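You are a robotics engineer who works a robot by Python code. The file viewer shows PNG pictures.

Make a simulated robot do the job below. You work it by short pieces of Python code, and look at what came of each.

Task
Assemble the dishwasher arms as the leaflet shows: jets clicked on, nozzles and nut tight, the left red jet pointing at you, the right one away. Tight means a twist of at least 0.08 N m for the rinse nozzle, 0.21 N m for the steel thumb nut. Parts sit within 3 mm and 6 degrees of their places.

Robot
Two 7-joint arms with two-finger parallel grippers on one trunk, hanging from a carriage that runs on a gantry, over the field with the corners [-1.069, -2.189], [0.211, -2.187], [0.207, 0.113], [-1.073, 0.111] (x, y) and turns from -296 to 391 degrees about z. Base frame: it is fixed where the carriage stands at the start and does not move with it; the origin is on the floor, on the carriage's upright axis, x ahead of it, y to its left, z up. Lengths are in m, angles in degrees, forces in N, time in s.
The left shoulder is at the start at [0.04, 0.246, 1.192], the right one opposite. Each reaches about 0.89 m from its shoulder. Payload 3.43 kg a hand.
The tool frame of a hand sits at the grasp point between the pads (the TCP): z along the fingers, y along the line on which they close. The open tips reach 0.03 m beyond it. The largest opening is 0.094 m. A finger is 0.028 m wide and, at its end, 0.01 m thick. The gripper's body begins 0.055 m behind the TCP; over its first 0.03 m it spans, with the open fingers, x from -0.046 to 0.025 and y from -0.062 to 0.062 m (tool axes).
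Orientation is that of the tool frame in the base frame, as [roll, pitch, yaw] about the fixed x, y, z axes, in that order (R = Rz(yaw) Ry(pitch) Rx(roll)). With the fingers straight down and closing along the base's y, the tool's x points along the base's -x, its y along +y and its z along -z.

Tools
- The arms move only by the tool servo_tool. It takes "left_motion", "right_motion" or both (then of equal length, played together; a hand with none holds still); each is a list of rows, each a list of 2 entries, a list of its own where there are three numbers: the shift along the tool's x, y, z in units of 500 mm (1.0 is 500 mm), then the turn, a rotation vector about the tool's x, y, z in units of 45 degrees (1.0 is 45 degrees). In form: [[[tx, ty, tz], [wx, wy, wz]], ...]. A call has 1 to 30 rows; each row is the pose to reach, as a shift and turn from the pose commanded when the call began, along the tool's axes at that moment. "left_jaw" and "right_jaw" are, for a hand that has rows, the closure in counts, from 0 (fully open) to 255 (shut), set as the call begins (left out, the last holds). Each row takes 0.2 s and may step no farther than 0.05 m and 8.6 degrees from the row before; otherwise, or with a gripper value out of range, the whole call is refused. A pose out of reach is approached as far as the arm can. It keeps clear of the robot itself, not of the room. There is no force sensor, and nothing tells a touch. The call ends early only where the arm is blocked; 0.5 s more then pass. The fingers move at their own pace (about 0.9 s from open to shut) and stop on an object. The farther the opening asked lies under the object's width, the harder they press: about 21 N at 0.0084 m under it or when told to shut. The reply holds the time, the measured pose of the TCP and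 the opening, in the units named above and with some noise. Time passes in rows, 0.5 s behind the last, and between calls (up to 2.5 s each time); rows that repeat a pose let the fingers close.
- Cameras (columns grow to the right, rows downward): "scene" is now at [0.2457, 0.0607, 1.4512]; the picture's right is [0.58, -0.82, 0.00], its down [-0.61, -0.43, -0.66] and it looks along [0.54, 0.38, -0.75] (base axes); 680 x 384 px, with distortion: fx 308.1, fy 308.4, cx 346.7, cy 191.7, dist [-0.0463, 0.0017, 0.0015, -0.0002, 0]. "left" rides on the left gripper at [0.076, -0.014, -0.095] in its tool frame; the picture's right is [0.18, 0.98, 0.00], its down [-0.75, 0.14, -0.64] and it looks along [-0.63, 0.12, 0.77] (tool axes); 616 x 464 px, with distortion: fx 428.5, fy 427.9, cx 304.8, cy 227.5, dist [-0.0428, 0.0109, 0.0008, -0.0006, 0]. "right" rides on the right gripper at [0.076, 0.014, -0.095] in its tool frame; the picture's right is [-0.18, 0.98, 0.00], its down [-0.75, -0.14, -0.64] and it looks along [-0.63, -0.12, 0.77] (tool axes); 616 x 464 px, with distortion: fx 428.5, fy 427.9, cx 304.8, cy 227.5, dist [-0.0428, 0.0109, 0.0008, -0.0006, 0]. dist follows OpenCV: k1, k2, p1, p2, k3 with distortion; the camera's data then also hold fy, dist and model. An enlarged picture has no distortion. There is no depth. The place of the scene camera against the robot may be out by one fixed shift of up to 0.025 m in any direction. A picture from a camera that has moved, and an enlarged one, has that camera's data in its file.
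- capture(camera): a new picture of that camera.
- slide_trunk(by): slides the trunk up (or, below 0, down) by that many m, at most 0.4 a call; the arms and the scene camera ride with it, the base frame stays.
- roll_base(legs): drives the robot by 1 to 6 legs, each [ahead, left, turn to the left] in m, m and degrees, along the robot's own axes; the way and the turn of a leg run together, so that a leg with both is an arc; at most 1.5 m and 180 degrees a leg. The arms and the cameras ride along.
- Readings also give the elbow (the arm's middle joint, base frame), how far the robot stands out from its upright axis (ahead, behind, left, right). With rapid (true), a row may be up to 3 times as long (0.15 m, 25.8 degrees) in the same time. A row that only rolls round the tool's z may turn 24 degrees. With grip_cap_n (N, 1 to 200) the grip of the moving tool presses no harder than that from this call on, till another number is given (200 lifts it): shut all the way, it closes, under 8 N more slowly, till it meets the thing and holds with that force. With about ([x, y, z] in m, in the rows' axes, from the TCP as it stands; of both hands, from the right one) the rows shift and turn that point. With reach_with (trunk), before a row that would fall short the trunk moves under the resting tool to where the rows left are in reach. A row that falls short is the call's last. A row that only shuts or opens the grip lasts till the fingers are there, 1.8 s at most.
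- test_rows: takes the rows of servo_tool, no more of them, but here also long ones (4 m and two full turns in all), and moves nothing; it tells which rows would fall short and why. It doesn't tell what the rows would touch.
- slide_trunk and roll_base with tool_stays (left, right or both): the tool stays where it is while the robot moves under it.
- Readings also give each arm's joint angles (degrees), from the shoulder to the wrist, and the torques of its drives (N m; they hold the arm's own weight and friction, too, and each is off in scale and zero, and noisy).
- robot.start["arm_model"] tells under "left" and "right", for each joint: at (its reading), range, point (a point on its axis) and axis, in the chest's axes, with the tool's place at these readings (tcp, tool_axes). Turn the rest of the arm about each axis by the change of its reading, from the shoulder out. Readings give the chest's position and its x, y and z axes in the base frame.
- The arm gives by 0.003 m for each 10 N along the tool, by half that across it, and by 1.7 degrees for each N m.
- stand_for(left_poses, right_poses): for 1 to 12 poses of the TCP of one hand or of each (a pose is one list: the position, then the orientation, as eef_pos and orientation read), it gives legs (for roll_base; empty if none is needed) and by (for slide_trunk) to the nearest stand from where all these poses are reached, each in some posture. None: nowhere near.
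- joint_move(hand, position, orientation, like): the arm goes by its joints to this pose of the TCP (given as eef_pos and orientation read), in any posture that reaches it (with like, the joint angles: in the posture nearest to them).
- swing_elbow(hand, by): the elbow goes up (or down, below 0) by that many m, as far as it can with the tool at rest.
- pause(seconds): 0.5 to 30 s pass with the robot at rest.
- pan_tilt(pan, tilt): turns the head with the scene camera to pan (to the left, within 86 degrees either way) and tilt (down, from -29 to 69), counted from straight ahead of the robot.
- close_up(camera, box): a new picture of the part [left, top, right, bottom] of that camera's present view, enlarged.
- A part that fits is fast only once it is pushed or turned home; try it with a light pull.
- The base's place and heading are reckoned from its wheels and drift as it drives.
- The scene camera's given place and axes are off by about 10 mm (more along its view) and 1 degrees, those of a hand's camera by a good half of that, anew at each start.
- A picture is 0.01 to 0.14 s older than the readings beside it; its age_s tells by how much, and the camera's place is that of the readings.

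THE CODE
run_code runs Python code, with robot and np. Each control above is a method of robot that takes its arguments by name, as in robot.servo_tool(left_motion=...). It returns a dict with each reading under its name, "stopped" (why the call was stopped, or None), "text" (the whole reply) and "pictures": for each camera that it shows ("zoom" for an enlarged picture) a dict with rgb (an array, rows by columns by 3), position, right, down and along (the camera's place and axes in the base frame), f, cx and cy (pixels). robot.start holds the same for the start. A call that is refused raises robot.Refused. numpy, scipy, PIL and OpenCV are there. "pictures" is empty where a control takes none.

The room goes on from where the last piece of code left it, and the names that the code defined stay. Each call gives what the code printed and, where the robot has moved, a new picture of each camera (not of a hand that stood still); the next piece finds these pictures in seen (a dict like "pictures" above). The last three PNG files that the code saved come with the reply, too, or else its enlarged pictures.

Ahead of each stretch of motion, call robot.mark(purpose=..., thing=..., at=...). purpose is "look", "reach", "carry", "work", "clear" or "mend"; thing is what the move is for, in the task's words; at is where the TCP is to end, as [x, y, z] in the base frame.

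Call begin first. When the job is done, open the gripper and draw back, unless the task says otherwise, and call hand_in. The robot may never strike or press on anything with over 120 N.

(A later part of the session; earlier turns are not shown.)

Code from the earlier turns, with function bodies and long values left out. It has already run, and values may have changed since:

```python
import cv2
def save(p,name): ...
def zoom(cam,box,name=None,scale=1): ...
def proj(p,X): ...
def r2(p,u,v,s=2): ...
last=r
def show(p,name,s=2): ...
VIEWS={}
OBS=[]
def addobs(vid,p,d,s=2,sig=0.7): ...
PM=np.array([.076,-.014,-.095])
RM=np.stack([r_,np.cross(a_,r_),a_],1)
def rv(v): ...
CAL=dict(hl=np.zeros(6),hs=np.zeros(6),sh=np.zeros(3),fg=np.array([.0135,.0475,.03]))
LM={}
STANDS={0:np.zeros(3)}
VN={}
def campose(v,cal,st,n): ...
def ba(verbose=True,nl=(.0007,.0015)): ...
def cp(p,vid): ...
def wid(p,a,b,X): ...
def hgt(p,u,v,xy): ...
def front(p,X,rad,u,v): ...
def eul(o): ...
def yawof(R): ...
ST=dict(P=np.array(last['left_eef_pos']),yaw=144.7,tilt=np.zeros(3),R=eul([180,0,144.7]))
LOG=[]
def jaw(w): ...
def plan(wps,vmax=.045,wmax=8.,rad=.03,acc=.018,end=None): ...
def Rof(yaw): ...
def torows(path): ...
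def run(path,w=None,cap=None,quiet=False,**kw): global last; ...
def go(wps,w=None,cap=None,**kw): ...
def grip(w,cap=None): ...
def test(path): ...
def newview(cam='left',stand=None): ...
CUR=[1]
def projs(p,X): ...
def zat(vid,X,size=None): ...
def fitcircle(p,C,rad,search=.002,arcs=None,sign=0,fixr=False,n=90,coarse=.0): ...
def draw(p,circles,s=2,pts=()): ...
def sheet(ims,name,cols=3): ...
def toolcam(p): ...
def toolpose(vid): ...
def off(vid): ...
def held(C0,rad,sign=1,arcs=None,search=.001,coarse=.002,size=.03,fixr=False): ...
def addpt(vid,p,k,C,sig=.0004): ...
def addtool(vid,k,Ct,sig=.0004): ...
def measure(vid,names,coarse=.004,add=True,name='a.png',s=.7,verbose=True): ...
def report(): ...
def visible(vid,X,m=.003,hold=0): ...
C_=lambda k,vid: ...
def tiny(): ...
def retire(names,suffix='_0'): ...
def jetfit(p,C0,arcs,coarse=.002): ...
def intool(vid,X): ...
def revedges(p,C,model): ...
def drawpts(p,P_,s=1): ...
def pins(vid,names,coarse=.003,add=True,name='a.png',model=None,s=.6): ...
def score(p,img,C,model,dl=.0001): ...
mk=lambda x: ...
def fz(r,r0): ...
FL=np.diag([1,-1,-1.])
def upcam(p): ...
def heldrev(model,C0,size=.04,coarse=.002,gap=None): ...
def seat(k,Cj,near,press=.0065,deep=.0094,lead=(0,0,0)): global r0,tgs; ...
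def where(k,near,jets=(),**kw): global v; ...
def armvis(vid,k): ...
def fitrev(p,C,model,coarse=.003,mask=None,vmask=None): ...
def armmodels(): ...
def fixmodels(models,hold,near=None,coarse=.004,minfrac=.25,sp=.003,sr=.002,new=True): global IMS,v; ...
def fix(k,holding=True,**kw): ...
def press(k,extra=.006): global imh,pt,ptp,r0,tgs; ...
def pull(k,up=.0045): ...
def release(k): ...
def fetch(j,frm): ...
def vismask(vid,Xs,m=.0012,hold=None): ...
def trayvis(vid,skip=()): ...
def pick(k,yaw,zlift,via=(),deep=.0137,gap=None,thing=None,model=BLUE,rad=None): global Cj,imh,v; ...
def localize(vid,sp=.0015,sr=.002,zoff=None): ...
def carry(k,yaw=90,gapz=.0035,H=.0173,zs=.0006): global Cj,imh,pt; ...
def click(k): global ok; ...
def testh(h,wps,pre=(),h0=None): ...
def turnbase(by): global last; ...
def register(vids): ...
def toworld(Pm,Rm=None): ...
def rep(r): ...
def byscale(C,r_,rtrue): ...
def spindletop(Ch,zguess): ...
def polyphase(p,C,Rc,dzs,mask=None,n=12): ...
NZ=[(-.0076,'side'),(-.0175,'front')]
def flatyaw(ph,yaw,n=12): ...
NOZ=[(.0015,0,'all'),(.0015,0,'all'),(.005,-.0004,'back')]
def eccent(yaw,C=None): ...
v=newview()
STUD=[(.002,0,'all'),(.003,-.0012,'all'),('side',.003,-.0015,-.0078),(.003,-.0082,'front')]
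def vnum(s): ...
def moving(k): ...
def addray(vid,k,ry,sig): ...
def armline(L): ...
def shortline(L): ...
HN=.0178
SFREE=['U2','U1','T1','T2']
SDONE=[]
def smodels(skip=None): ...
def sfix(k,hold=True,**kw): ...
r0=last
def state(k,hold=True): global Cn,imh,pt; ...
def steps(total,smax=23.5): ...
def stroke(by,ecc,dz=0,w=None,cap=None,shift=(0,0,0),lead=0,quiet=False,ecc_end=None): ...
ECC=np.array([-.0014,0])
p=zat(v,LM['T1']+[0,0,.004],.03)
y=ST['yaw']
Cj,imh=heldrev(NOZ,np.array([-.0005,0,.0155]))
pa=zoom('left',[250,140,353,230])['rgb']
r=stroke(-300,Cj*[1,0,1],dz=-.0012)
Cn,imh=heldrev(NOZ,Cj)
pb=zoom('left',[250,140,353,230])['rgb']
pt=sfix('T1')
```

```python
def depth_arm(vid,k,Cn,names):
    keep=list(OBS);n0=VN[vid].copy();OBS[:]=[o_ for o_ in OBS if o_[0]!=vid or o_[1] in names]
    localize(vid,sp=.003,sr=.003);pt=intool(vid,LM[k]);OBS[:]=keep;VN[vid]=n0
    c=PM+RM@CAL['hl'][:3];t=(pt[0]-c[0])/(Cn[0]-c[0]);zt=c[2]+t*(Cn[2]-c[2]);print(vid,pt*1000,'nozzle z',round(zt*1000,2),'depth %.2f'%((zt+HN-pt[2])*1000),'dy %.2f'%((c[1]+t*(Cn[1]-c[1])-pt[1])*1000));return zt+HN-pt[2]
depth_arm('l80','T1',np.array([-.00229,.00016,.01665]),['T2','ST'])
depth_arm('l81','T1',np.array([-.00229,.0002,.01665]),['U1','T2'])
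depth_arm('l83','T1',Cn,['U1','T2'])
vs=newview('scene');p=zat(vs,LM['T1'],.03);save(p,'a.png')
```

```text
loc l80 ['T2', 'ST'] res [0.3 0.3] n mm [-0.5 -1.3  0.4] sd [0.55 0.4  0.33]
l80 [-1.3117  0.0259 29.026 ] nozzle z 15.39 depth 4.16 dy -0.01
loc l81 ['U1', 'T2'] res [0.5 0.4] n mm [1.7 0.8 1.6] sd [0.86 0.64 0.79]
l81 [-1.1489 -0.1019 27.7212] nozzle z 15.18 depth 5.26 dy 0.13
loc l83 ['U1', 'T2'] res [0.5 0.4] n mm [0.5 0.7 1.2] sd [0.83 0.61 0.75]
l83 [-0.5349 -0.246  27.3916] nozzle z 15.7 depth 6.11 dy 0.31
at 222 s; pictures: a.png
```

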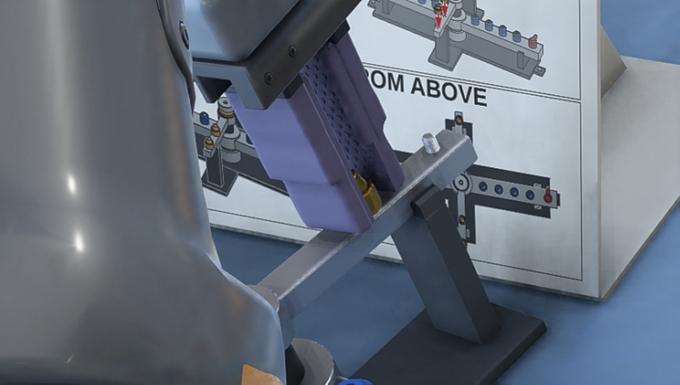

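```python
def heldphase(Cn,Rc=.00955,dzs=None,size=.03):
    pf=toolcam(robot.capture(camera='left')['pictures']['left']);u=proj(pf,Cn+[0,0,.008]);w=max(103,size*pf['f']/.15*4/3);h=w*.753
    p=upcam(zoom('left',[int(u[0]-w/2),int(u[1]-h/2),int(u[0]+w/2),int(u[1]+h/2)]));g=last['left_finger_gap']/2
    ph,q,X=polyphase(p,FL@Cn,Rc,dzs or NZ,mask=lambda X:(X[:,1]<g-.003)&(X[:,1]>-g+.001));return ph,q,drawpts(p,X,.5)
def regrip(back,cap,zn,gap=.028,model=None,shift=(0,0,0)):
    global Cj
    run([(ST['P'],ST['yaw'])],gap,quiet=True)
    stroke(back,np.zeros(2),shift=shift,quiet=True)
    C,_=heldrev(model or NOZ,np.array([0,0,zn]),coarse=.004)
    assert np.abs(C[:2]).max()<.0035
    dx=C[0]*.7 if abs(C[0])>.0007 else 0
    r=run([(ST['P']+ST['R']@[dx,C[1]*.8,0],ST['yaw'])]*3,w=0,cap=cap)
    Cj,_=heldrev(model or NOZ,np.array([0,0,zn]),coarse=.003);return Cj
def turn(by,k,pitch=.001,names=None,extra=0):
    global Cn
    p1=heldphase(Cj);r=stroke(-by,Cj*[1,0,1],dz=-pitch*by/360-extra)
    Cn,_=heldrev(NOZ,Cj);p2=heldphase(Cn);print('phase',p1[0],p2[0],'q',round(p1[1],2),round(p2[1],2),'tq',r['left_joint torques'][6],'gap',r['left_finger_gap'])
    import io,contextlib
    with contextlib.redirect_stdout(io.StringIO()): sfix(k)
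    d=depth_arm(v,k,Cn,names or [q for q in SFREE if q!=k]+['M'+q for q in SDONE]);sheet([p1[2],p2[2]],'a.png');return d
regrip(300,14,.0157);d=turn(330,'T1')
regrip(330,14,.0157);d=turn(330,'T1')
```

```text
held [-1.34 -0.5  15.7 ] q 3.5
t 227.4 cmd [0.8079 0.6431 0.9674] 223.0 err mm [-0.9  1.2  3.6] deg [0.  0.1 0.2] gap 0.0183 q [ 48. 129. -90.  75. -63.  33. 138.] tq7 -0.02 
held [-0.18  0.26 15.7 ] q 3.64
t 230.8 cmd [0.8079 0.6431 0.9665] -107.0 err mm [-2.2  0.5  3.5] deg [ 0.1  0.1 -0.2] gap 0.017 q [ -20.  124. -107.   80.   46.   40. -125.] tq7 -0.06 
held [-2.48  0.24 15.7 ] q 2.82
phase 24.0 9.5 q 1.09 1.21 tq -0.06 gap 0.017
loc l85 ['T2'] res [0.] n mm [-2.8  0.8 -0.7] sd [1.23 1.71 2.36]
l85 [ 0.0235 -0.4403 24.8438] nozzle z 12.51 depth 5.46 dy 0.31
held [-1.86  0.1  15.7 ] q 3.63
t 236.0 cmd [0.8088 0.644  0.9665] 223.0 err mm [-1.2  0.5  3.1] deg [ 0.1 -0.1  0.2] gap 0.0185 q [ 49. 129. -90.  75. -63.  32. 137.] tq7 -0.01 
held [-0.74  0.18 15.7 ] q 3.71
t 239.6 cmd [0.8092 0.6438 0.9656] -107.0 err mm [-1.3  1.3  3.3] deg [ 0.2  0.3 -0.2] gap 0.0185 q [ -20.  124. -107.   79.   45.   40. -125.] tq7 -0.06 
held [-1.24  0.36 15.7 ] q 4.22
phase 9.5 6.5 q 1.22 1.15 tq -0.06 gap 0.0185
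loc l86 ['T2'] res [0.] n mm [-1.4  1.1  0.1] sd [1.21 1.69 2.32]
l86 [ 1.7605 -0.0685 22.826 ] nozzle z 11.82 depth 6.79 dy -0.02
at 240 s; pictures: scene, left, a.png
```

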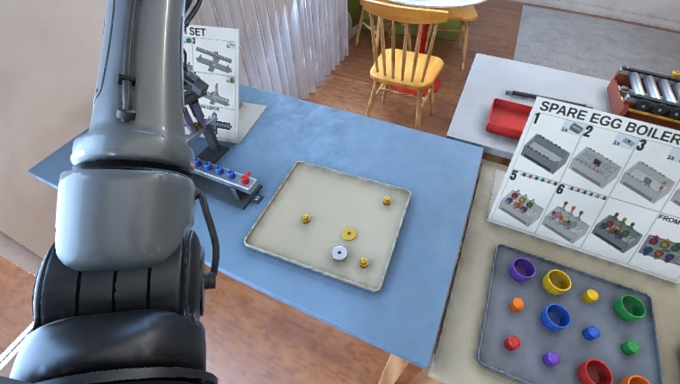

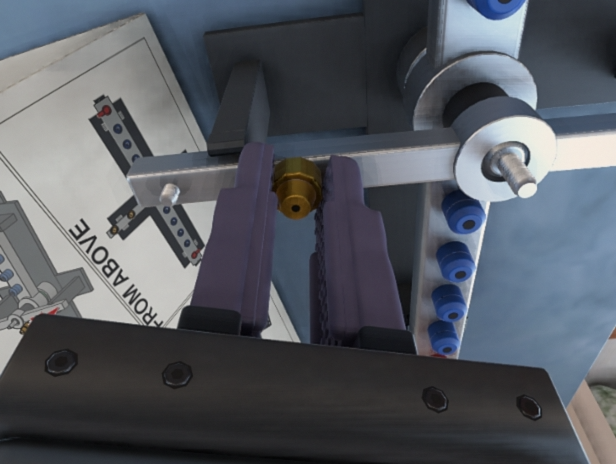

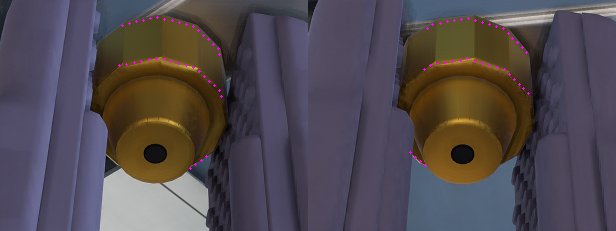

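```python
p=zat(v,LM['T1']+[0,0,0.0],.02);show(p,'a.png',1.5)
vs=newview('scene');ps=zat(vs,LM['T1'],.03);save(cv2.resize(ps['rgb'][110:280,220:470],None,fx=4,fy=4,interpolation=cv2.INTER_CUBIC),'b.png')
p2=zat(v,LM['ST']-[0,0,.018],.05)
C0=np.array([LM['ST'][0],LM['ST'][1],.9391]);C,rad,_,inl=fitcircle(p2,C0,.0178,.0012,coarse=.002);print((C-C0)*1000,rad,inl);save(draw(p2,[(C,rad)],1),'c.png')
print([(o_[1]) for o_ in OBS if o_[0]==v],VN[v]);off(v)
```

```text
[0.9358 0.4735 0.    ] 0.017264649071616067 0.8555555555555555
['T2', 'JP1', 'JP2', 'JP3', 'ST'] [-0.0022  0.0009 -0.0009  0.001  -0.0092  0.0022]
tip off mm [-3.75  1.83  1.58] deg [ 0.3  -0.27  0.16]
at 240 s; pictures: a.png, b.png, c.png
```

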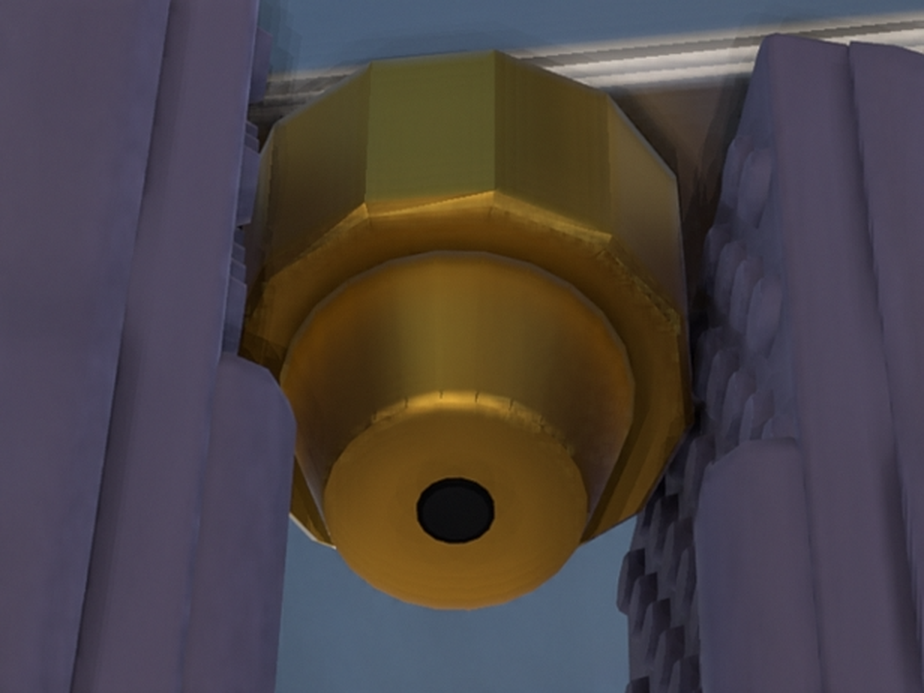

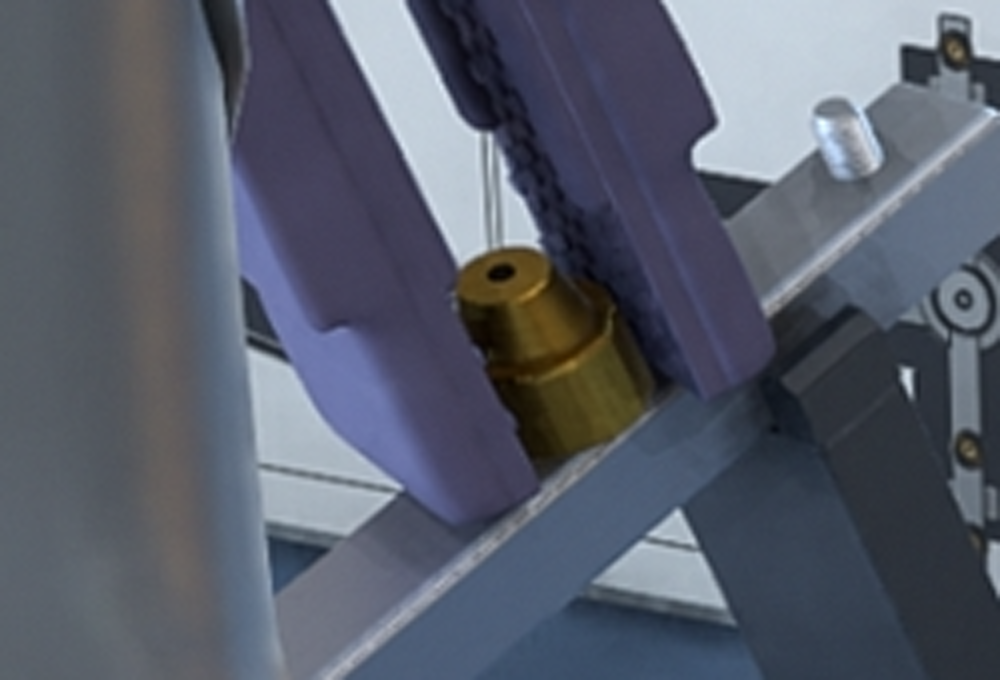

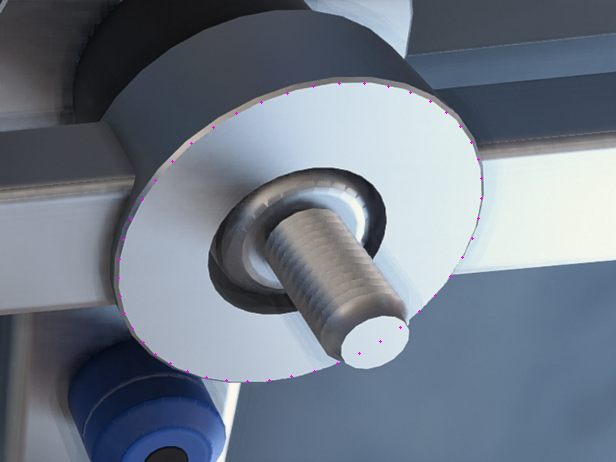

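```python
regrip(330,14,.0157)
def part(by,pitch=.001):
    global Cn
    r=stroke(-by,Cj*[1,0,1],dz=-pitch*by/360,quiet=True);Cn,_=heldrev(NOZ,Cj);ph=heldphase(Cn)
    print('yaw',round(ST['yaw']),'tq',r['left_joint torques'][6],'gap',r['left_finger_gap'],'phase',ph[0],'yawerr',round((yawof(toworld(r['left_eef_pos'],eul(r['left_orientation']))[1])-ST['yaw']+180)%360-180,2));return r,ph
ph0=heldphase(Cj);print(ph0[:2]);ims=[ph0[2]]
for i in range(3):
    r,ph=part(110);ims.append(ph[2])
    if r['left_joint torques'][6]<-.17: break
sheet(ims,'a.png',4)
```

```text
held [ 0.18  0.1  15.7 ] q 3.43
t 245.1 cmd [0.8091 0.6439 0.9656] 223.0 err mm [-0.9  1.   4.2] deg [0.1 0.1 0. ] gap 0.0178 q [ 48. 129. -90.  75. -62.  33. 138.] tq7 -0.03 
held [-0.14  0.26 15.7 ] q 3.56
(np.float64(6.0), np.float64(1.2768012785449177))
held [-1.6   0.32 15.7 ] q 3.8
yaw 113 tq -0.14 gap 0.018 phase 9.5 yawerr 0.0
held [-2.44  0.48 15.7 ] q 1.3
yaw 3 tq -0.09 gap 0.0175 phase 9.5 yawerr 0.2
held [-1.76  0.44 15.7 ] q 3.81
yaw -107 tq -0.13 gap 0.0184 phase 9.5 yawerr -0.1
at 251 s; pictures: scene, a.png
```

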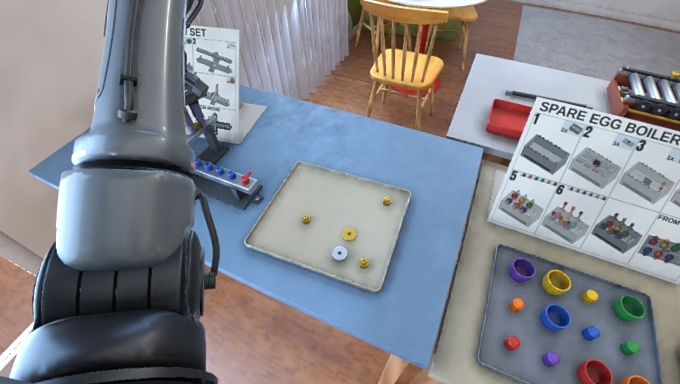

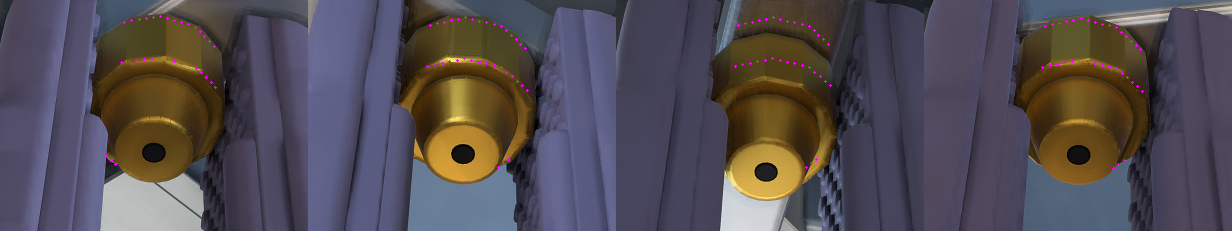

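```python
for P_,y_,r_ in LOG[-4:]:
    print(y_,(toworld(r_['left_eef_pos'])[0]-P_)*1000,r_['left_orientation'],r_['left_joint angles'],r_['left_joint torques'])
tq=[robot.pause(seconds=.5)['left_joint torques'][6] for i in range(4)];print(tq)
free=[l[2]['left_joint torques'][6] for l in LOG[:-14]];print(np.mean(free),np.std(free))
p=toolcam(zoom('left',[245,135,348,225]));show(p,'a.png',1.5)
```

```text
223.0 [-0.8529  0.9759  4.2308] [179.8, 0.0, -137.0] [48.0, 129.0, -89.8, 75.0, -62.5, 32.6, 137.8] [-6.03, 14.18, 6.23, -4.79, 0.04, 0.09, -0.03]
113.0 [-2.0005  0.3514  2.2363] [-179.8, 0.1, 113.0] [26.1, 130.8, -95.2, 81.1, -31.6, 43.9, 47.0] [-4.45, 19.2, 2.96, -7.33, 0.29, -0.7, -0.14]
3.0 [-0.3951  1.6731  4.5419] [-179.9, 0.1, 3.2] [3.3, 129.4, -101.7, 83.1, 8.2, 46.1, -37.6] [-3.15, 21.13, -1.64, -7.55, -0.26, -0.08, -0.09]
-107.0 [-1.9144  1.7142  4.6475] [179.7, 0.1, -107.1] [-19.6, 123.8, -107.0, 78.8, 45.4, 40.0, -124.6] [-0.79, 21.14, -4.21, -6.92, 0.14, -0.67, -0.13]
[-0.1, -0.1, -0.12, -0.02]
-0.021932773109243697 0.0408373965812802
at 253 s; pictures: scene, a.png
```

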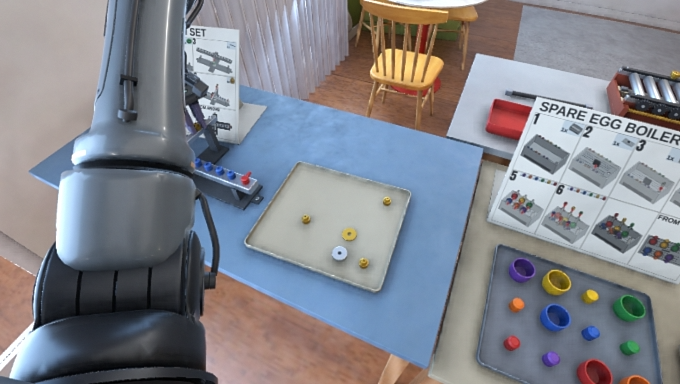

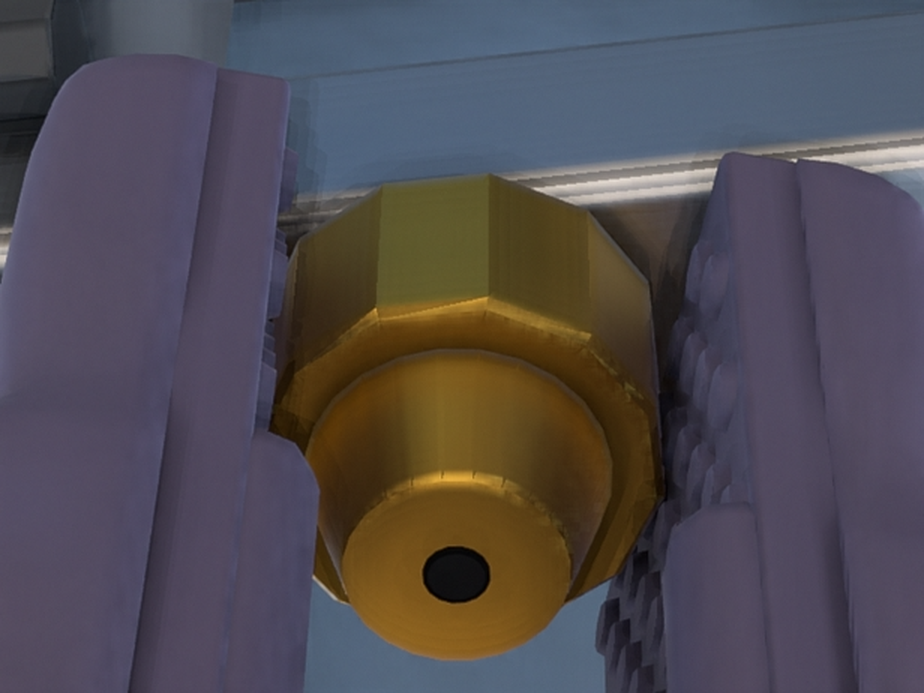

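```python
LM['SHB']=np.array([LM['T1'][0]-.075,LM['T1'][1]-.00065,LM['T1'][2]-.0062])
SHBM=[(.0173,0,'all')]
def armdepth(k,zn=.0157,hold=True):
    global Cn
    Cn,_=heldrev(NOZ,np.array([0,0,zn]),coarse=.006)
    mods={q:STUD for q in SFREE if q!=k};mods.update({'M'+q:NOZ for q in SDONE});mods['SHB']=SHBM
    fixmodels(mods,(Cn[0],Cn[2]+.004,Cn[2]+HN,.0095),near=LM[k],minfrac=.6,sp=.004,sr=.003)
    return depth_arm(v,k,Cn,list(mods))
d=armdepth('T1');sheet(IMS,'a.png')
vs=newview('scene');VN[vs]=np.zeros(6);out={}
p=zat(vs,LM['T2'],.03);C2,q,X=fitrev(p,LM['T2'],STUD,.005);print(C2-LM['T2'],q)
p=zat(vs,LM['T1'],.03);C1,q,X1=fitrev(p,LM['T1']+[0,0,.0096],NOZ+[(.005,-.0004,'front')],.005);print(C1-LM['T1'],q)
save(drawpts(p,np.r_[C1+X1,C2+X],3)[300:850,700:1500],'b.png')
```

```text
held [-1.78  0.46 15.7 ] q 3.6
loc l88 ['T2', 'SHB'] res [0.1 0.1] n mm [-1.7  0.1 -0.6] sd [0.54 0.4  0.31]
loc l88 ['T2', 'SHB'] res [0.1 0.1] n mm [-1.7  0.1 -0.6] sd [0.54 0.39 0.31]
l88 [ 1.1199  0.0037 22.712 ] nozzle z 11.97 depth 7.06 dy 0.02
[ 0.0014 -0.0002  0.    ] 2.060485893595375
[0.0017 0.0003 0.0096] 1.975186710766166
at 253 s; pictures: a.png, b.png
```

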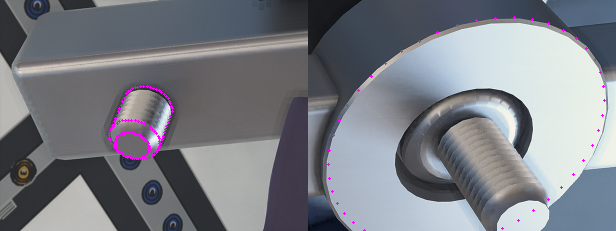

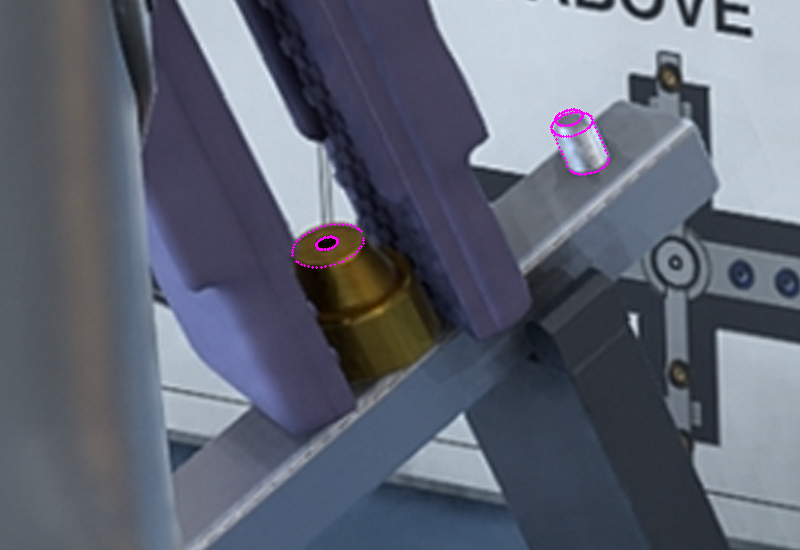

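```python
pa=zoom('left',[245,135,348,225])['rgb']
run([(ST['P'],ST['yaw'])],.028,quiet=True)
stroke(90,np.zeros(2),shift=(0,0,.002),quiet=True)
C,im=heldrev(NOZ,np.array([0,0,.0145]),coarse=.006)
r=run([(ST['P']+ST['R']@[C[0]*.5,C[1]*.8,0],ST['yaw'])]*3,w=0,cap=200)
Cj,im2=heldrev(NOZ,np.array([0,0,.0145]),coarse=.006)
y=ST['yaw'];tq=[]
for a in(30,60,90):
    r=run([(ST['P'],ST['yaw']-15),(ST['P'],ST['yaw']-30)]);tq.append(r['left_joint torques'][6])
print(tq)
pb=zoom('left',[245,135,348,225])['rgb'];sheet([pa,pb],'a.png')
```

```text
held [-2.18  0.22 14.5 ] q 4.04
t 255.5 cmd [0.8081 0.644  0.9667] -17.0 err mm [-1.   1.2  2.1] deg [-0.   0.2 -0.2] gap 0.0179 q [  -1.  129. -103.   83.   16.   46.  -53.] tq7 -0.08 
held [-1.5   0.02 14.5 ] q 3.94
t 256.3 cmd [0.8081 0.644  0.9667] -47.0 err mm [-0.7 -0.3  2.6] deg [0.1 0.5 0.3] gap 0.0178 q [  -7.  128. -104.   82.   26.   45.  -76.] tq7 -0.26 
t 257.0 cmd [0.8081 0.644  0.9667] -77.0 err mm [-1.7  0.1  3.9] deg [0.1 0.3 0. ] gap 0.0173 q [ -13.  126. -106.   81.   36.   43. -100.] tq7 -0.1 
t 257.8 cmd [0.8081 0.644  0.9667] -107.0 err mm [-0.6  1.1  2.2] deg [0.2 0.4 0.4] gap 0.0183 q [ -20.  124. -107.   79.   45.   40. -124.] tq7 -0.16 
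[-0.26, -0.1, -0.16]
at 258 s; pictures: scene, a.png
```

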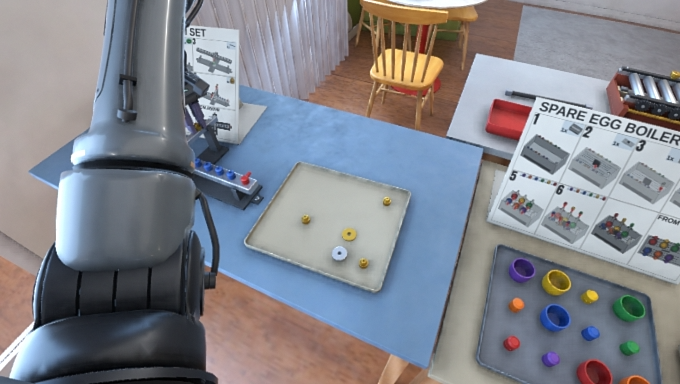

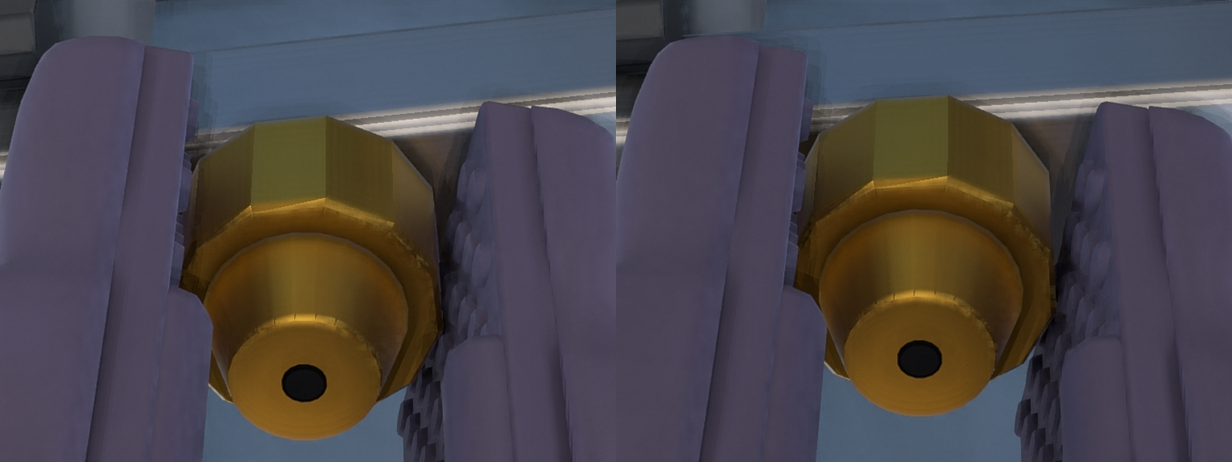

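```python
SFREE.remove('T1');SDONE.append('T1');HM=.0101;LM['MT1']=LM['T1']+[0,0,HM]
robot.mark(purpose='clear',thing='rinse nozzle',at=[.808,.644,1.02])
r=run([(ST['P'],ST['yaw'])],.032,quiet=True)
def zreading():
    V=VIEWS[v];Rn=V['R']@RM.T;return np.array([(V['pos']-Rn@PM)[2]-.0002,last['left_eef_pos'][2]-.0008])-ST['P'][2]
def picknoz(k,yaw,wp,offs,rad,zprior=None):
    global v,Cj,imh
    X=LM[k].copy();tg=X+[0,0,.0153]-offs
    robot.mark(purpose='reach',thing='rinse nozzle',at=[float(a) for a in tg])
    path=plan(wp+[((tg[0],tg[1],.965),yaw),(tg,yaw)],rad=rad,end=.007,wmax=14)
    r=run(path,rapid=True)
    v=newview();zr=zreading();print('z readings',zr*1000);measure(v,trayvis(v),name=None,verbose=False);localize(v,zoff=((zr.sum()+offs[2])/3,.0005));o=off(v)
    zt_=intool(v,LM[k]);p=zat(v,LM[k]-[0,0,.008],.03);ph,q,X_=polyphase(p,LM[k],.00955,NZ)
    ye=(yawof(toolpose(v)[1])-ST['yaw']+180)%360-180;y2=flatyaw(ph,ST['yaw']+ye)-ye;print('top in tool',zt_*1000,'phase',ph,q,'yaw',y2)
    assert np.abs(zt_[:2]).max()<.004 and abs(zt_[2]-.0153)<.003
    dz=zt_[2]-.0153 if abs(zt_[2]-.0153)>.0008 else 0
    tg=ST['P']+ST['R']@[zt_[0]*.8,zt_[1]*.8,dz]
    r=run([((ST['P']+tg)/2,(ST['yaw']+y2)/2),(tg,y2)]+[(tg,y2)]*2,w=0)
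    retire([k]);Cj,imh=heldrev(NOZ,np.array([0,0,zt_[2]-dz]),coarse=.003);sheet([drawpts(p,X_,.5),imh[::2,::2]],'a.png')
x,y=ST['P'][:2]
picknoz('N3',75,[((x,y,1.02),ST['yaw']),((.82,.45,1.02),-20)],np.array([-.001,.0005,.002]),[.02,.06,.045])
vs=newview('scene');VN[vs]=np.zeros(6);Tt,Rt_=toolpose(v);Tt=ST['P']+[-.001,0,.002];Rt_=ST['R']
Rc=RM@rv(CAL['hl'][3:]);cc=PM+RM@CAL['hl'][:3]
p=zat(vs,Tt+Rt_@[.05,0,-.09],.12);show(p,'b.png',2);PCAM=(p,Tt,Rt_)
```

```text
t 264.0 cmd [0.8486 0.1388 0.8745] 75.0 err mm [-1.7  1.1  0.7] deg [0.4 0.2 0. ] gap 0.0318 q [-35. 113.   7. 105. -57.  11.  62.] tq7 -0.07 
z readings [ 1.5052 -0.0739]
loc l90 ['N3'] res [0.] n mm [-0.2  0.8 -0.5] sd [0.3  0.44 0.49]
tip off mm [-1.47  1.61  1.14] deg [ 0.26  0.14 -0.07]
top in tool [-0.8862  0.6834 14.4355] phase 4.0 1.3391770048418674 yaw 79.07216127693084
t 265.1 cmd [0.849  0.1379 0.8753] 79.1 err mm [ 1.1 -0.1  1.4] deg [0.3 0.4 0. ] gap 0.0171 q [-35. 113.   8. 104. -58.  12.  66.] tq7 -0.04 
held [-0.06  0.1  15.3 ] q 3.26
at 265 s; pictures: scene, left, a.png, b.png
```

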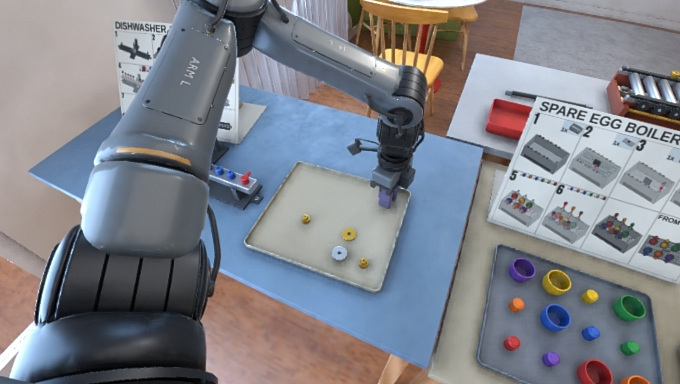

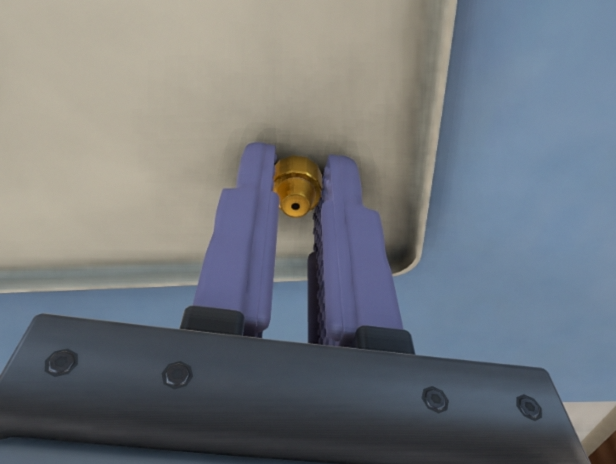

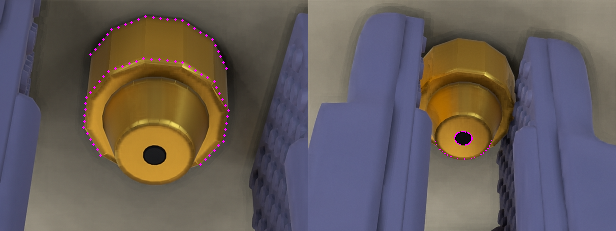

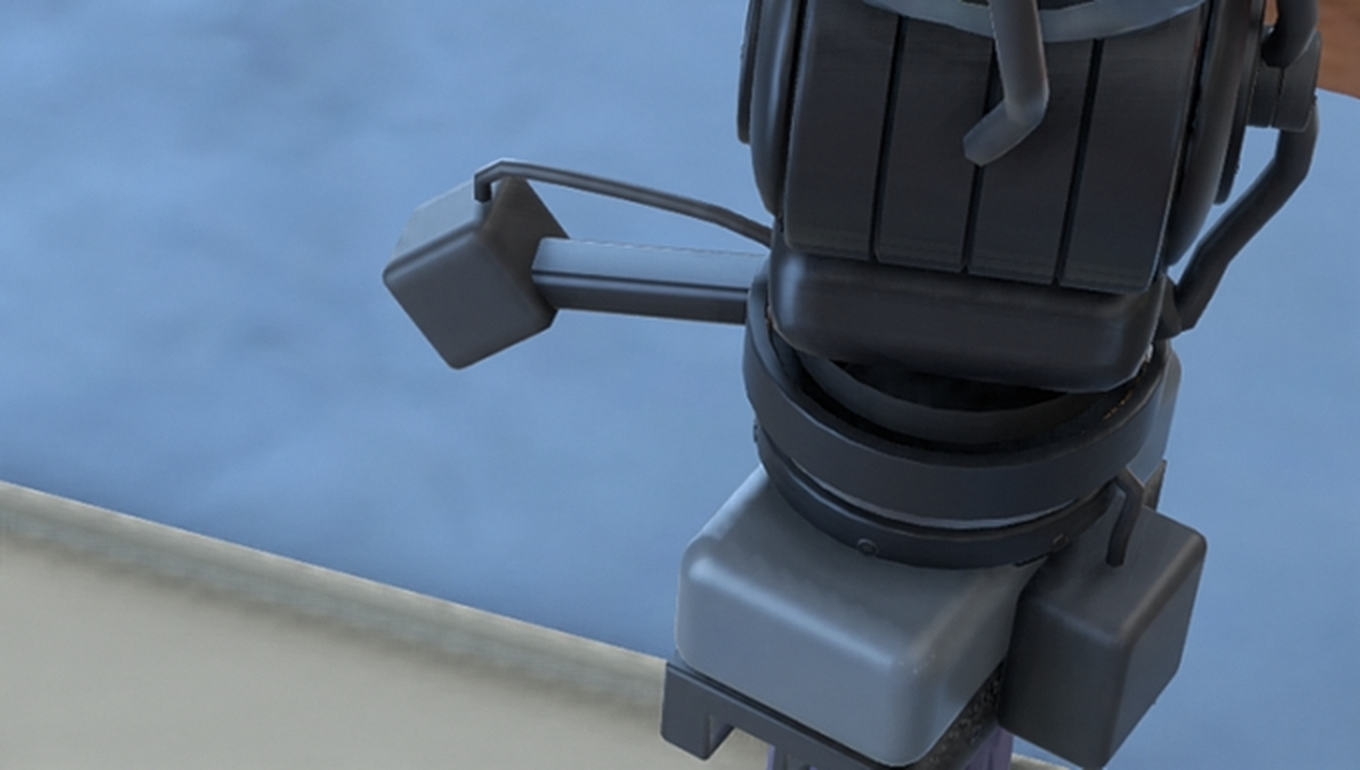

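```python
p,Tt,Rt_=PCAM
for u_,v_ in[(383,275),(458,369),(556,315),(480,225),(418,205)]:
    o_,d_=r2(p,u_,v_);o_=Rt_.T@(o_-Tt);d_=Rt_.T@d_
    print([np.round((o_+d_*(yy-o_[1])/d_[1])*1000) for yy in(-.03,-.022,0)])
X=LM['U1'];robot.mark(purpose='carry',thing='rinse nozzle onto the inner near stud',at=[float(X[0]),float(X[1]),.975])
x,y=ST['P'][:2]
r=run(plan([((x,y,.95),ST['yaw']),((.79,.22,1.02),130)],rad=.04,wmax=12),rapid=True)
h0=last['chest axes'];e0=np.array(last['left_eef_pos']);y0=last['left_orientation'][2];err0=toworld(e0)[0]-ST['P']
r=robot.roll_base(legs=[[0,0,17]]);last=r;print(r['robot x, y, heading'],r['stopped'],r['left_eef_pos'],r['left_orientation'])
CUR[0]+=1;STANDS[CUR[0]]=STANDS[CUR[0]-1].copy()
ST['P']=np.r_[(toworld(r['left_eef_pos'])[0]-[-.0008,.0005,0])[:2],ST['P'][2]];ST['yaw']+=(r['left_orientation'][2]-y0+180)%360-180;ST['R']=Rof(ST['yaw']);rep(r)
```

```text
[array([  94.,  -30., -117.]), array([ 100.,  -22., -108.]), array([116.,   0., -83.])]
[array([  78.,  -30., -103.]), array([ 84., -22., -94.]), array([ 99.,   0., -68.])]
[array([  58.,  -30., -127.]), array([  63.,  -22., -118.]), array([ 77.,   0., -94.])]
[array([  74.,  -30., -139.]), array([  79.,  -22., -130.]), array([  94.,    0., -107.])]
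[array([  86.,  -30., -137.]), array([  92.,  -22., -128.]), array([ 108.,    0., -105.])]
t 267.1 cmd [0.79 0.22 1.02] 130.0 err mm [-0.7  0.5  5.2] deg [ 0.3 -0.   0.4] gap 0.0171 q [ 19. 124. -27. 123. -68.  24. 115.] tq7 -0.02 
[0.2033, 0.1094, -33.7] None [0.733, 0.385, 1.0262] [179.8, -0.3, 147.1]
t 268.5 cmd [0.7338 0.3845 1.02  ] 146.7 err mm [-0.8  0.5  6.2] deg [0.3 0.1 0.4] gap 0.0171 q [ 19. 124. -27. 123. -68.  24. 115.] tq7 -0.03
at 269 s; pictures: scene, right, left
```

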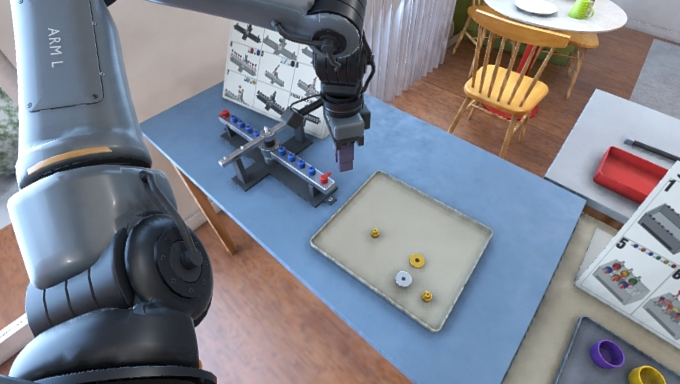

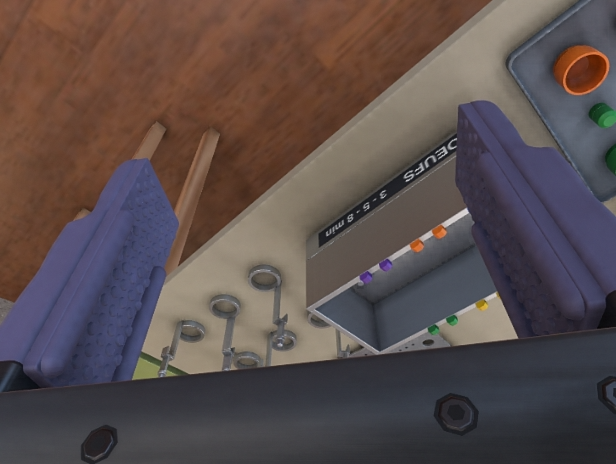

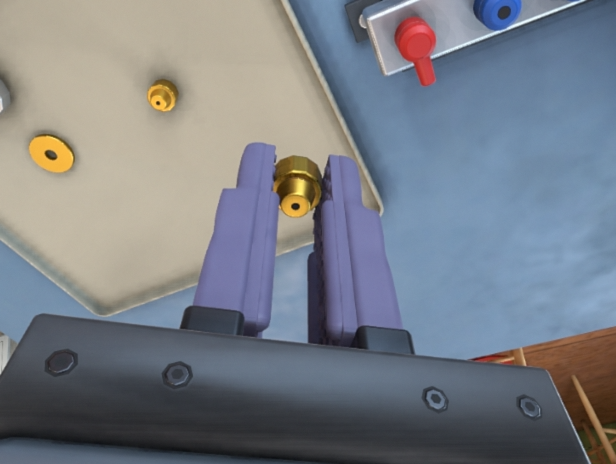

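```python
v=newview()
print(measure(v,['N1','W','JQ4'],name=None,coarse=.008))
print(localize(v,sp=.006,sr=.006))
print(off(v))
```

```text
N1 d mm [ 0.39 -0.72  0.  ] r 1.5 inl 1.0 
W d mm [ 0.09 -0.56  0.  ] r 4.54 inl 1.0 
JQ4 d mm [ 0.58 -0.49  0.  ] r 2.99 inl 1.0 
{'N1': array([0.7239, 0.2896, 0.8612]), 'W': array([0.7306, 0.1841, 0.8472]), 'JQ4': array([0.7321, 0.488 , 0.9146])}
loc l92 ['N1', 'W', 'JQ4'] res [0.7 0.5 0.2] n mm [-0.1  0.9 -0.4] sd [1.32 0.7  0.55]
None
tip off mm [-1.44  1.59  3.93] deg [0.24 0.24 0.41]
[-0.0014  0.0016  0.0039]
at 269 s; pictures: 908_zoom.png, 909_zoom.png, 910_zoom.png
```

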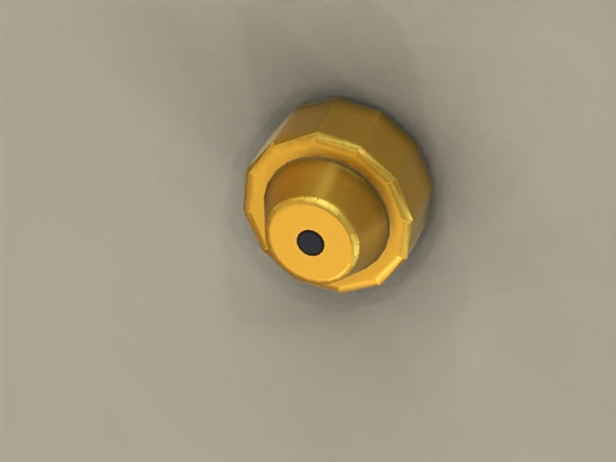

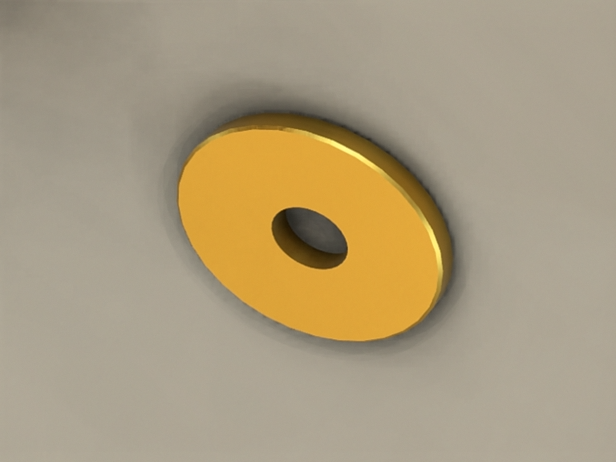

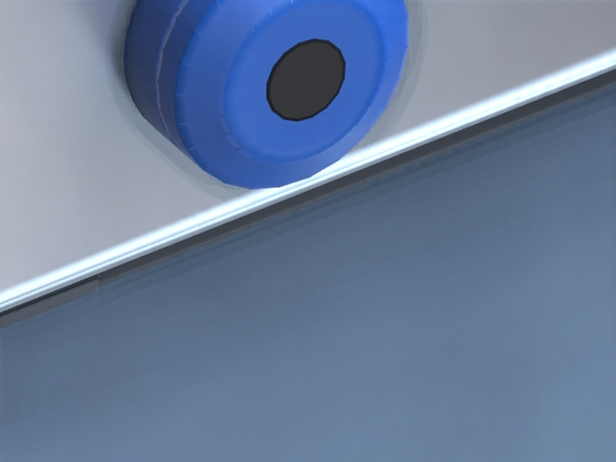

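```python
tiny()
```

```text
at 269 s; pictures: z.png
```

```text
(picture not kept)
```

```python
tiny()
```

```text
at 269 s; pictures: z.png
```

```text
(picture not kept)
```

```python
print(STANDS,CUR,ST, last['robot x, y, heading'])
register([v]);o=off(v)
print(toolpose(v)[0], yawof(toolpose(v)[1]))
rep(last)
print({k:LM[k] for k in ['U1','U2','T1','T2','ST','N1','N4','W','NUT']})
show(VIEWS[v]['full'],'a.png',1)
show(robot.capture(camera='scene')['pictures']['scene'],'b.png',1.5)
```

```text
{0: array([-0.0004, -0.0003, -0.001 ]), 2: array([-0.    ,  0.    ,  0.0001]), 3: array([-0.    ,  0.    ,  0.0001])} [3] {'P': array([0.7338, 0.3845, 1.02  ]), 'yaw': 146.7, 'tilt': array([0., 0., 0.]), 'R': array([[-0.8358,  0.549 ,  0.    ],
       [ 0.549 ,  0.8358,  0.    ],
       [ 0.    ,  0.    , -1.    ]])} [0.2033, 0.1094, -33.7]
stand [0.1738 0.3238] 0.06417403026539586
loc l92 ['N1', 'W', 'JQ4'] res [0.8 0.6 0.1] n mm [-0.2 -0.1 -0.3] sd [0.45 0.45 0.32]
tip off mm [-1.56  1.47  4.05] deg [0.28 0.19 0.42]
[0.7323 0.3859 1.0241] 147.1186147707768
t 268.5 cmd [0.7338 0.3845 1.02  ] 146.7 err mm [-0.9  1.4  6.2] deg [0.3 0.1 0.5] gap 0.0171 q [ 19. 124. -27. 123. -68.  24. 115.] tq7 -0.03 
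{'U1': array([0.6548, 0.6425, 0.9452]), 'U2': array([0.6078, 0.6421, 0.9452]), 'T1': array([0.8048, 0.6439, 0.9452]), 'T2': array([0.8519, 0.6443, 0.9452]), 'ST': array([0.7303, 0.6432, 0.9565]), 'N1': array([0.7235, 0.2903, 0.8612]), 'N4': array([0.6771, 0.128 , 0.8612]), 'W': array([0.7305, 0.1847, 0.8472]), 'NUT': array([0.6737, 0.1811, 0.8587])}
at 269 s; pictures: a.png, b.png
```

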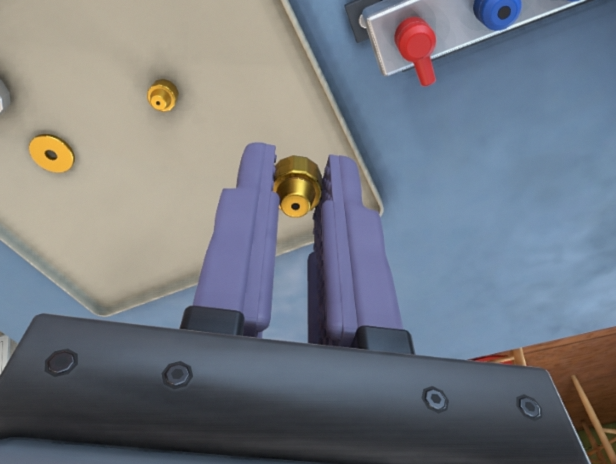

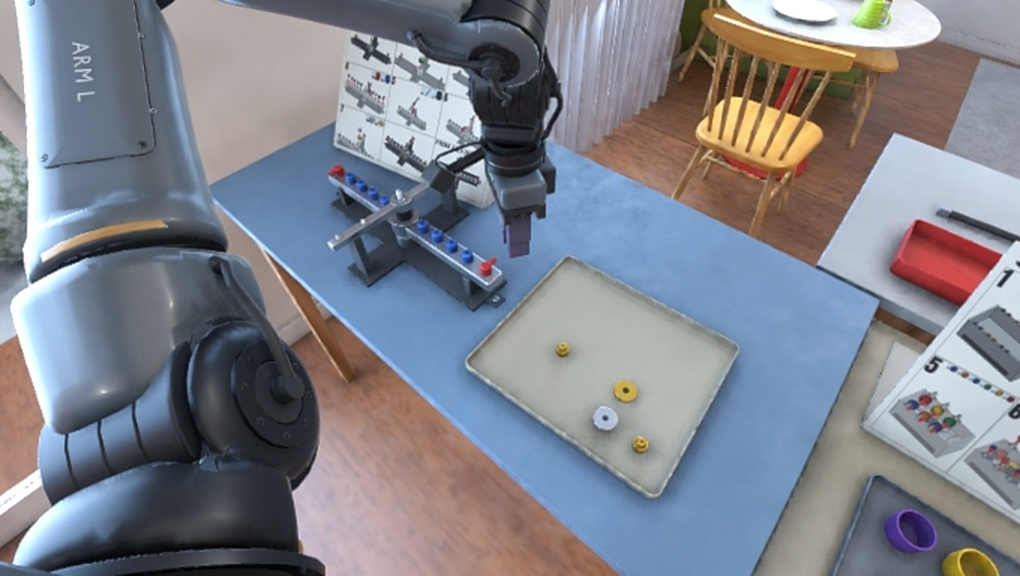

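```python
print([ (j['range']) for j in robot.start['arm_model']['left']['joints']] if 'joints' in robot.start['arm_model']['left'] else robot.start['arm_model']['left'])
ST['P']=ST['P']+np.array([-.001,.001,.003]);ST['yaw']+=.4;ST['R']=rv(np.radians([.15,.1,0]))@Rof(ST['yaw'])
U=LM['U1'];zt=U[2]+.0153+HN   # TCP z with the nozzle's foot on the stud top
print(zt)
for y0 in (210,225,240):
    path=[((U[0],U[1],1.02),y0),((U[0],U[1],zt),y0),((U[0],U[1],zt-.005),y0-110),((U[0],U[1],zt-.005),y0-220),((U[0],U[1],zt-.005),y0-330)]
    print(y0);test(path)
```

```text
{'at': [-1.29, 126.3, 19.83, 120.86, -83.5, 39.58, 130.22], 'range': [[-66.0, 170.0], [-23.0, 147.0], [-147.0, 147.0], [2.0, 144.0], [-84.0, 84.0], [-115.0, 115.0], [-172.0, 172.0]], 'point': [[0.04, 0.1732, 0.0], [0.04, 0.2462, 0.0], [0.0414, 0.3281, 0.0602], [0.0741, 0.513, 0.2084], [0.3177, 0.3656, 0.2037], [0.3498, 0.4036, 0.1435], [0.3499, 0.4036, 0.0885]], 'axis': [[0.0, -1.0, 0.0], [0.9997, 0.0, -0.0224], [-0.0133, -0.806, -0.5918], [0.3221, 0.5569, -0.7656], [-0.497, -0.5888, -0.6374], [-0.7641, 0.6451, -0.0001], [-0.0002, -0.0001, 1.0]], 'slides': [False, False, False, False, False, False, False], 'tcp': [0.3499, 0.4037, -0.0465], 'tool_axes': [[-1.0, -0.0009, -0.0002], [-0.0009, 1.0, 0.0001], [0.0002, 0.0001, -1.0]]}
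0.9782829800365345
210
every row is in reach
225
every row is in reach
240
every row is in reach
at 269 s; pictures: scene
```

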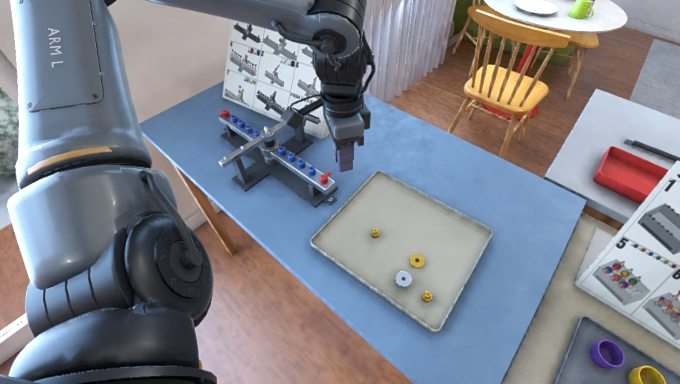

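```python
for y0,by in ((255,330),(270,330),(285,330),(195,330),(180,330),(165,330)):
    path=[((U[0],U[1],1.02),y0),((U[0],U[1],zt),y0),((U[0],U[1],zt-.005),y0-by/3),((U[0],U[1],zt-.005),y0-2*by/3),((U[0],U[1],zt-.005),y0-by)]
    print(y0);test(path)
tiny()
```

```text
255
every row is in reach
270
left hand would fall short: row 1, 2, 3 (row 1: joint 5, 7 at its end (1 is at the shoulder); short by 0.052 m and 24.0 degrees; another posture of the arm reaches the last pose; with reach_with the robot looks for a place from which the rows are in reach)
285
left hand would fall short: row 1, 2, 3 (row 1: joint 5, 7 at its end (1 is at the shoulder); short by 0.09 m and 47.0 degrees; another posture of the arm reaches the last pose; with reach_with the robot looks for a place from which the rows are in reach)
195
every row is in reach
180
every row is in reach
165
left hand would fall short: row 5 (row 5: joint 1, 7 at its end (1 is at the shoulder); short by 0.001 m and 13.0 degrees; another posture of the arm reaches the last pose; with reach_with the robot looks for a place from which the rows are in reach)
at 269 s; pictures: scene, z.png
```

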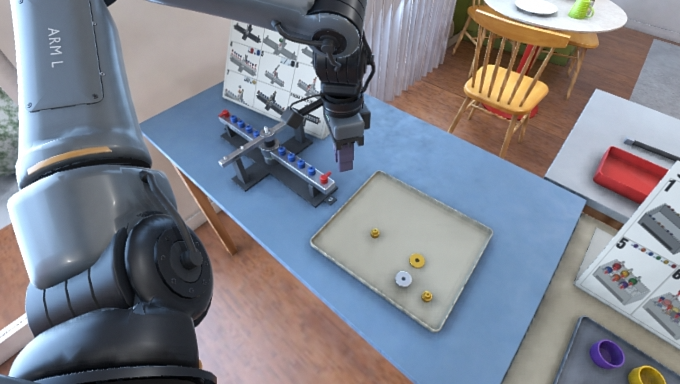

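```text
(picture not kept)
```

```python
k='U1';y0=215.;U=LM[k];zt=U[2]+Cj[2]+HN
tg=np.array([U[0],U[1],zt+.004])-eccent(y0)
robot.mark(purpose='carry',thing='rinse nozzle',at=[float(a) for a in tg])
path=plan([((tg[0],tg[1],1.02),y0),(tg,y0)],rad=.03,end=.007,wmax=12)
print(len(path))
r=run(path,rapid=True)
mods=smodels(None)
fixmodels(mods,(Cj[0],Cj[2]+.004,Cj[2]+HN,.0095),near=LM[k],minfrac=.6)
o=off(v);print('stud in tool',intool(v,LM[k])*1000)
Cn,imh=heldrev(NOZ,Cj)
show(VIEWS[v]['full'],'a.png',1);sheet(IMS+[imh[::2,::2]],'b.png',3)
```

```text
11
t 271.1 cmd [0.6548 0.6424 0.9823] 215.0 err mm [0.3 0.9 2.3] deg [ 0.1 -0.   0.2] gap 0.0171 q [ 45. 136. -76. 107. -62.  24. 139.] tq7 -0.07 
loc l93 ['U2', 'JQ1', 'JQ2', 'ST'] res [1.7 1.5 1.5 1.2] n mm [-1.4 -2.6  0.1] sd [0.42 0.44 0.43]
tip off mm [-1.37 -1.36  3.33] deg [ 0.39 -0.13  0.69]
stud in tool [-1.9044  0.3614 40.4444]
held [-0.12  0.08 15.3 ] q 4.1
at 271 s; pictures: scene, left, a.png, b.png
```

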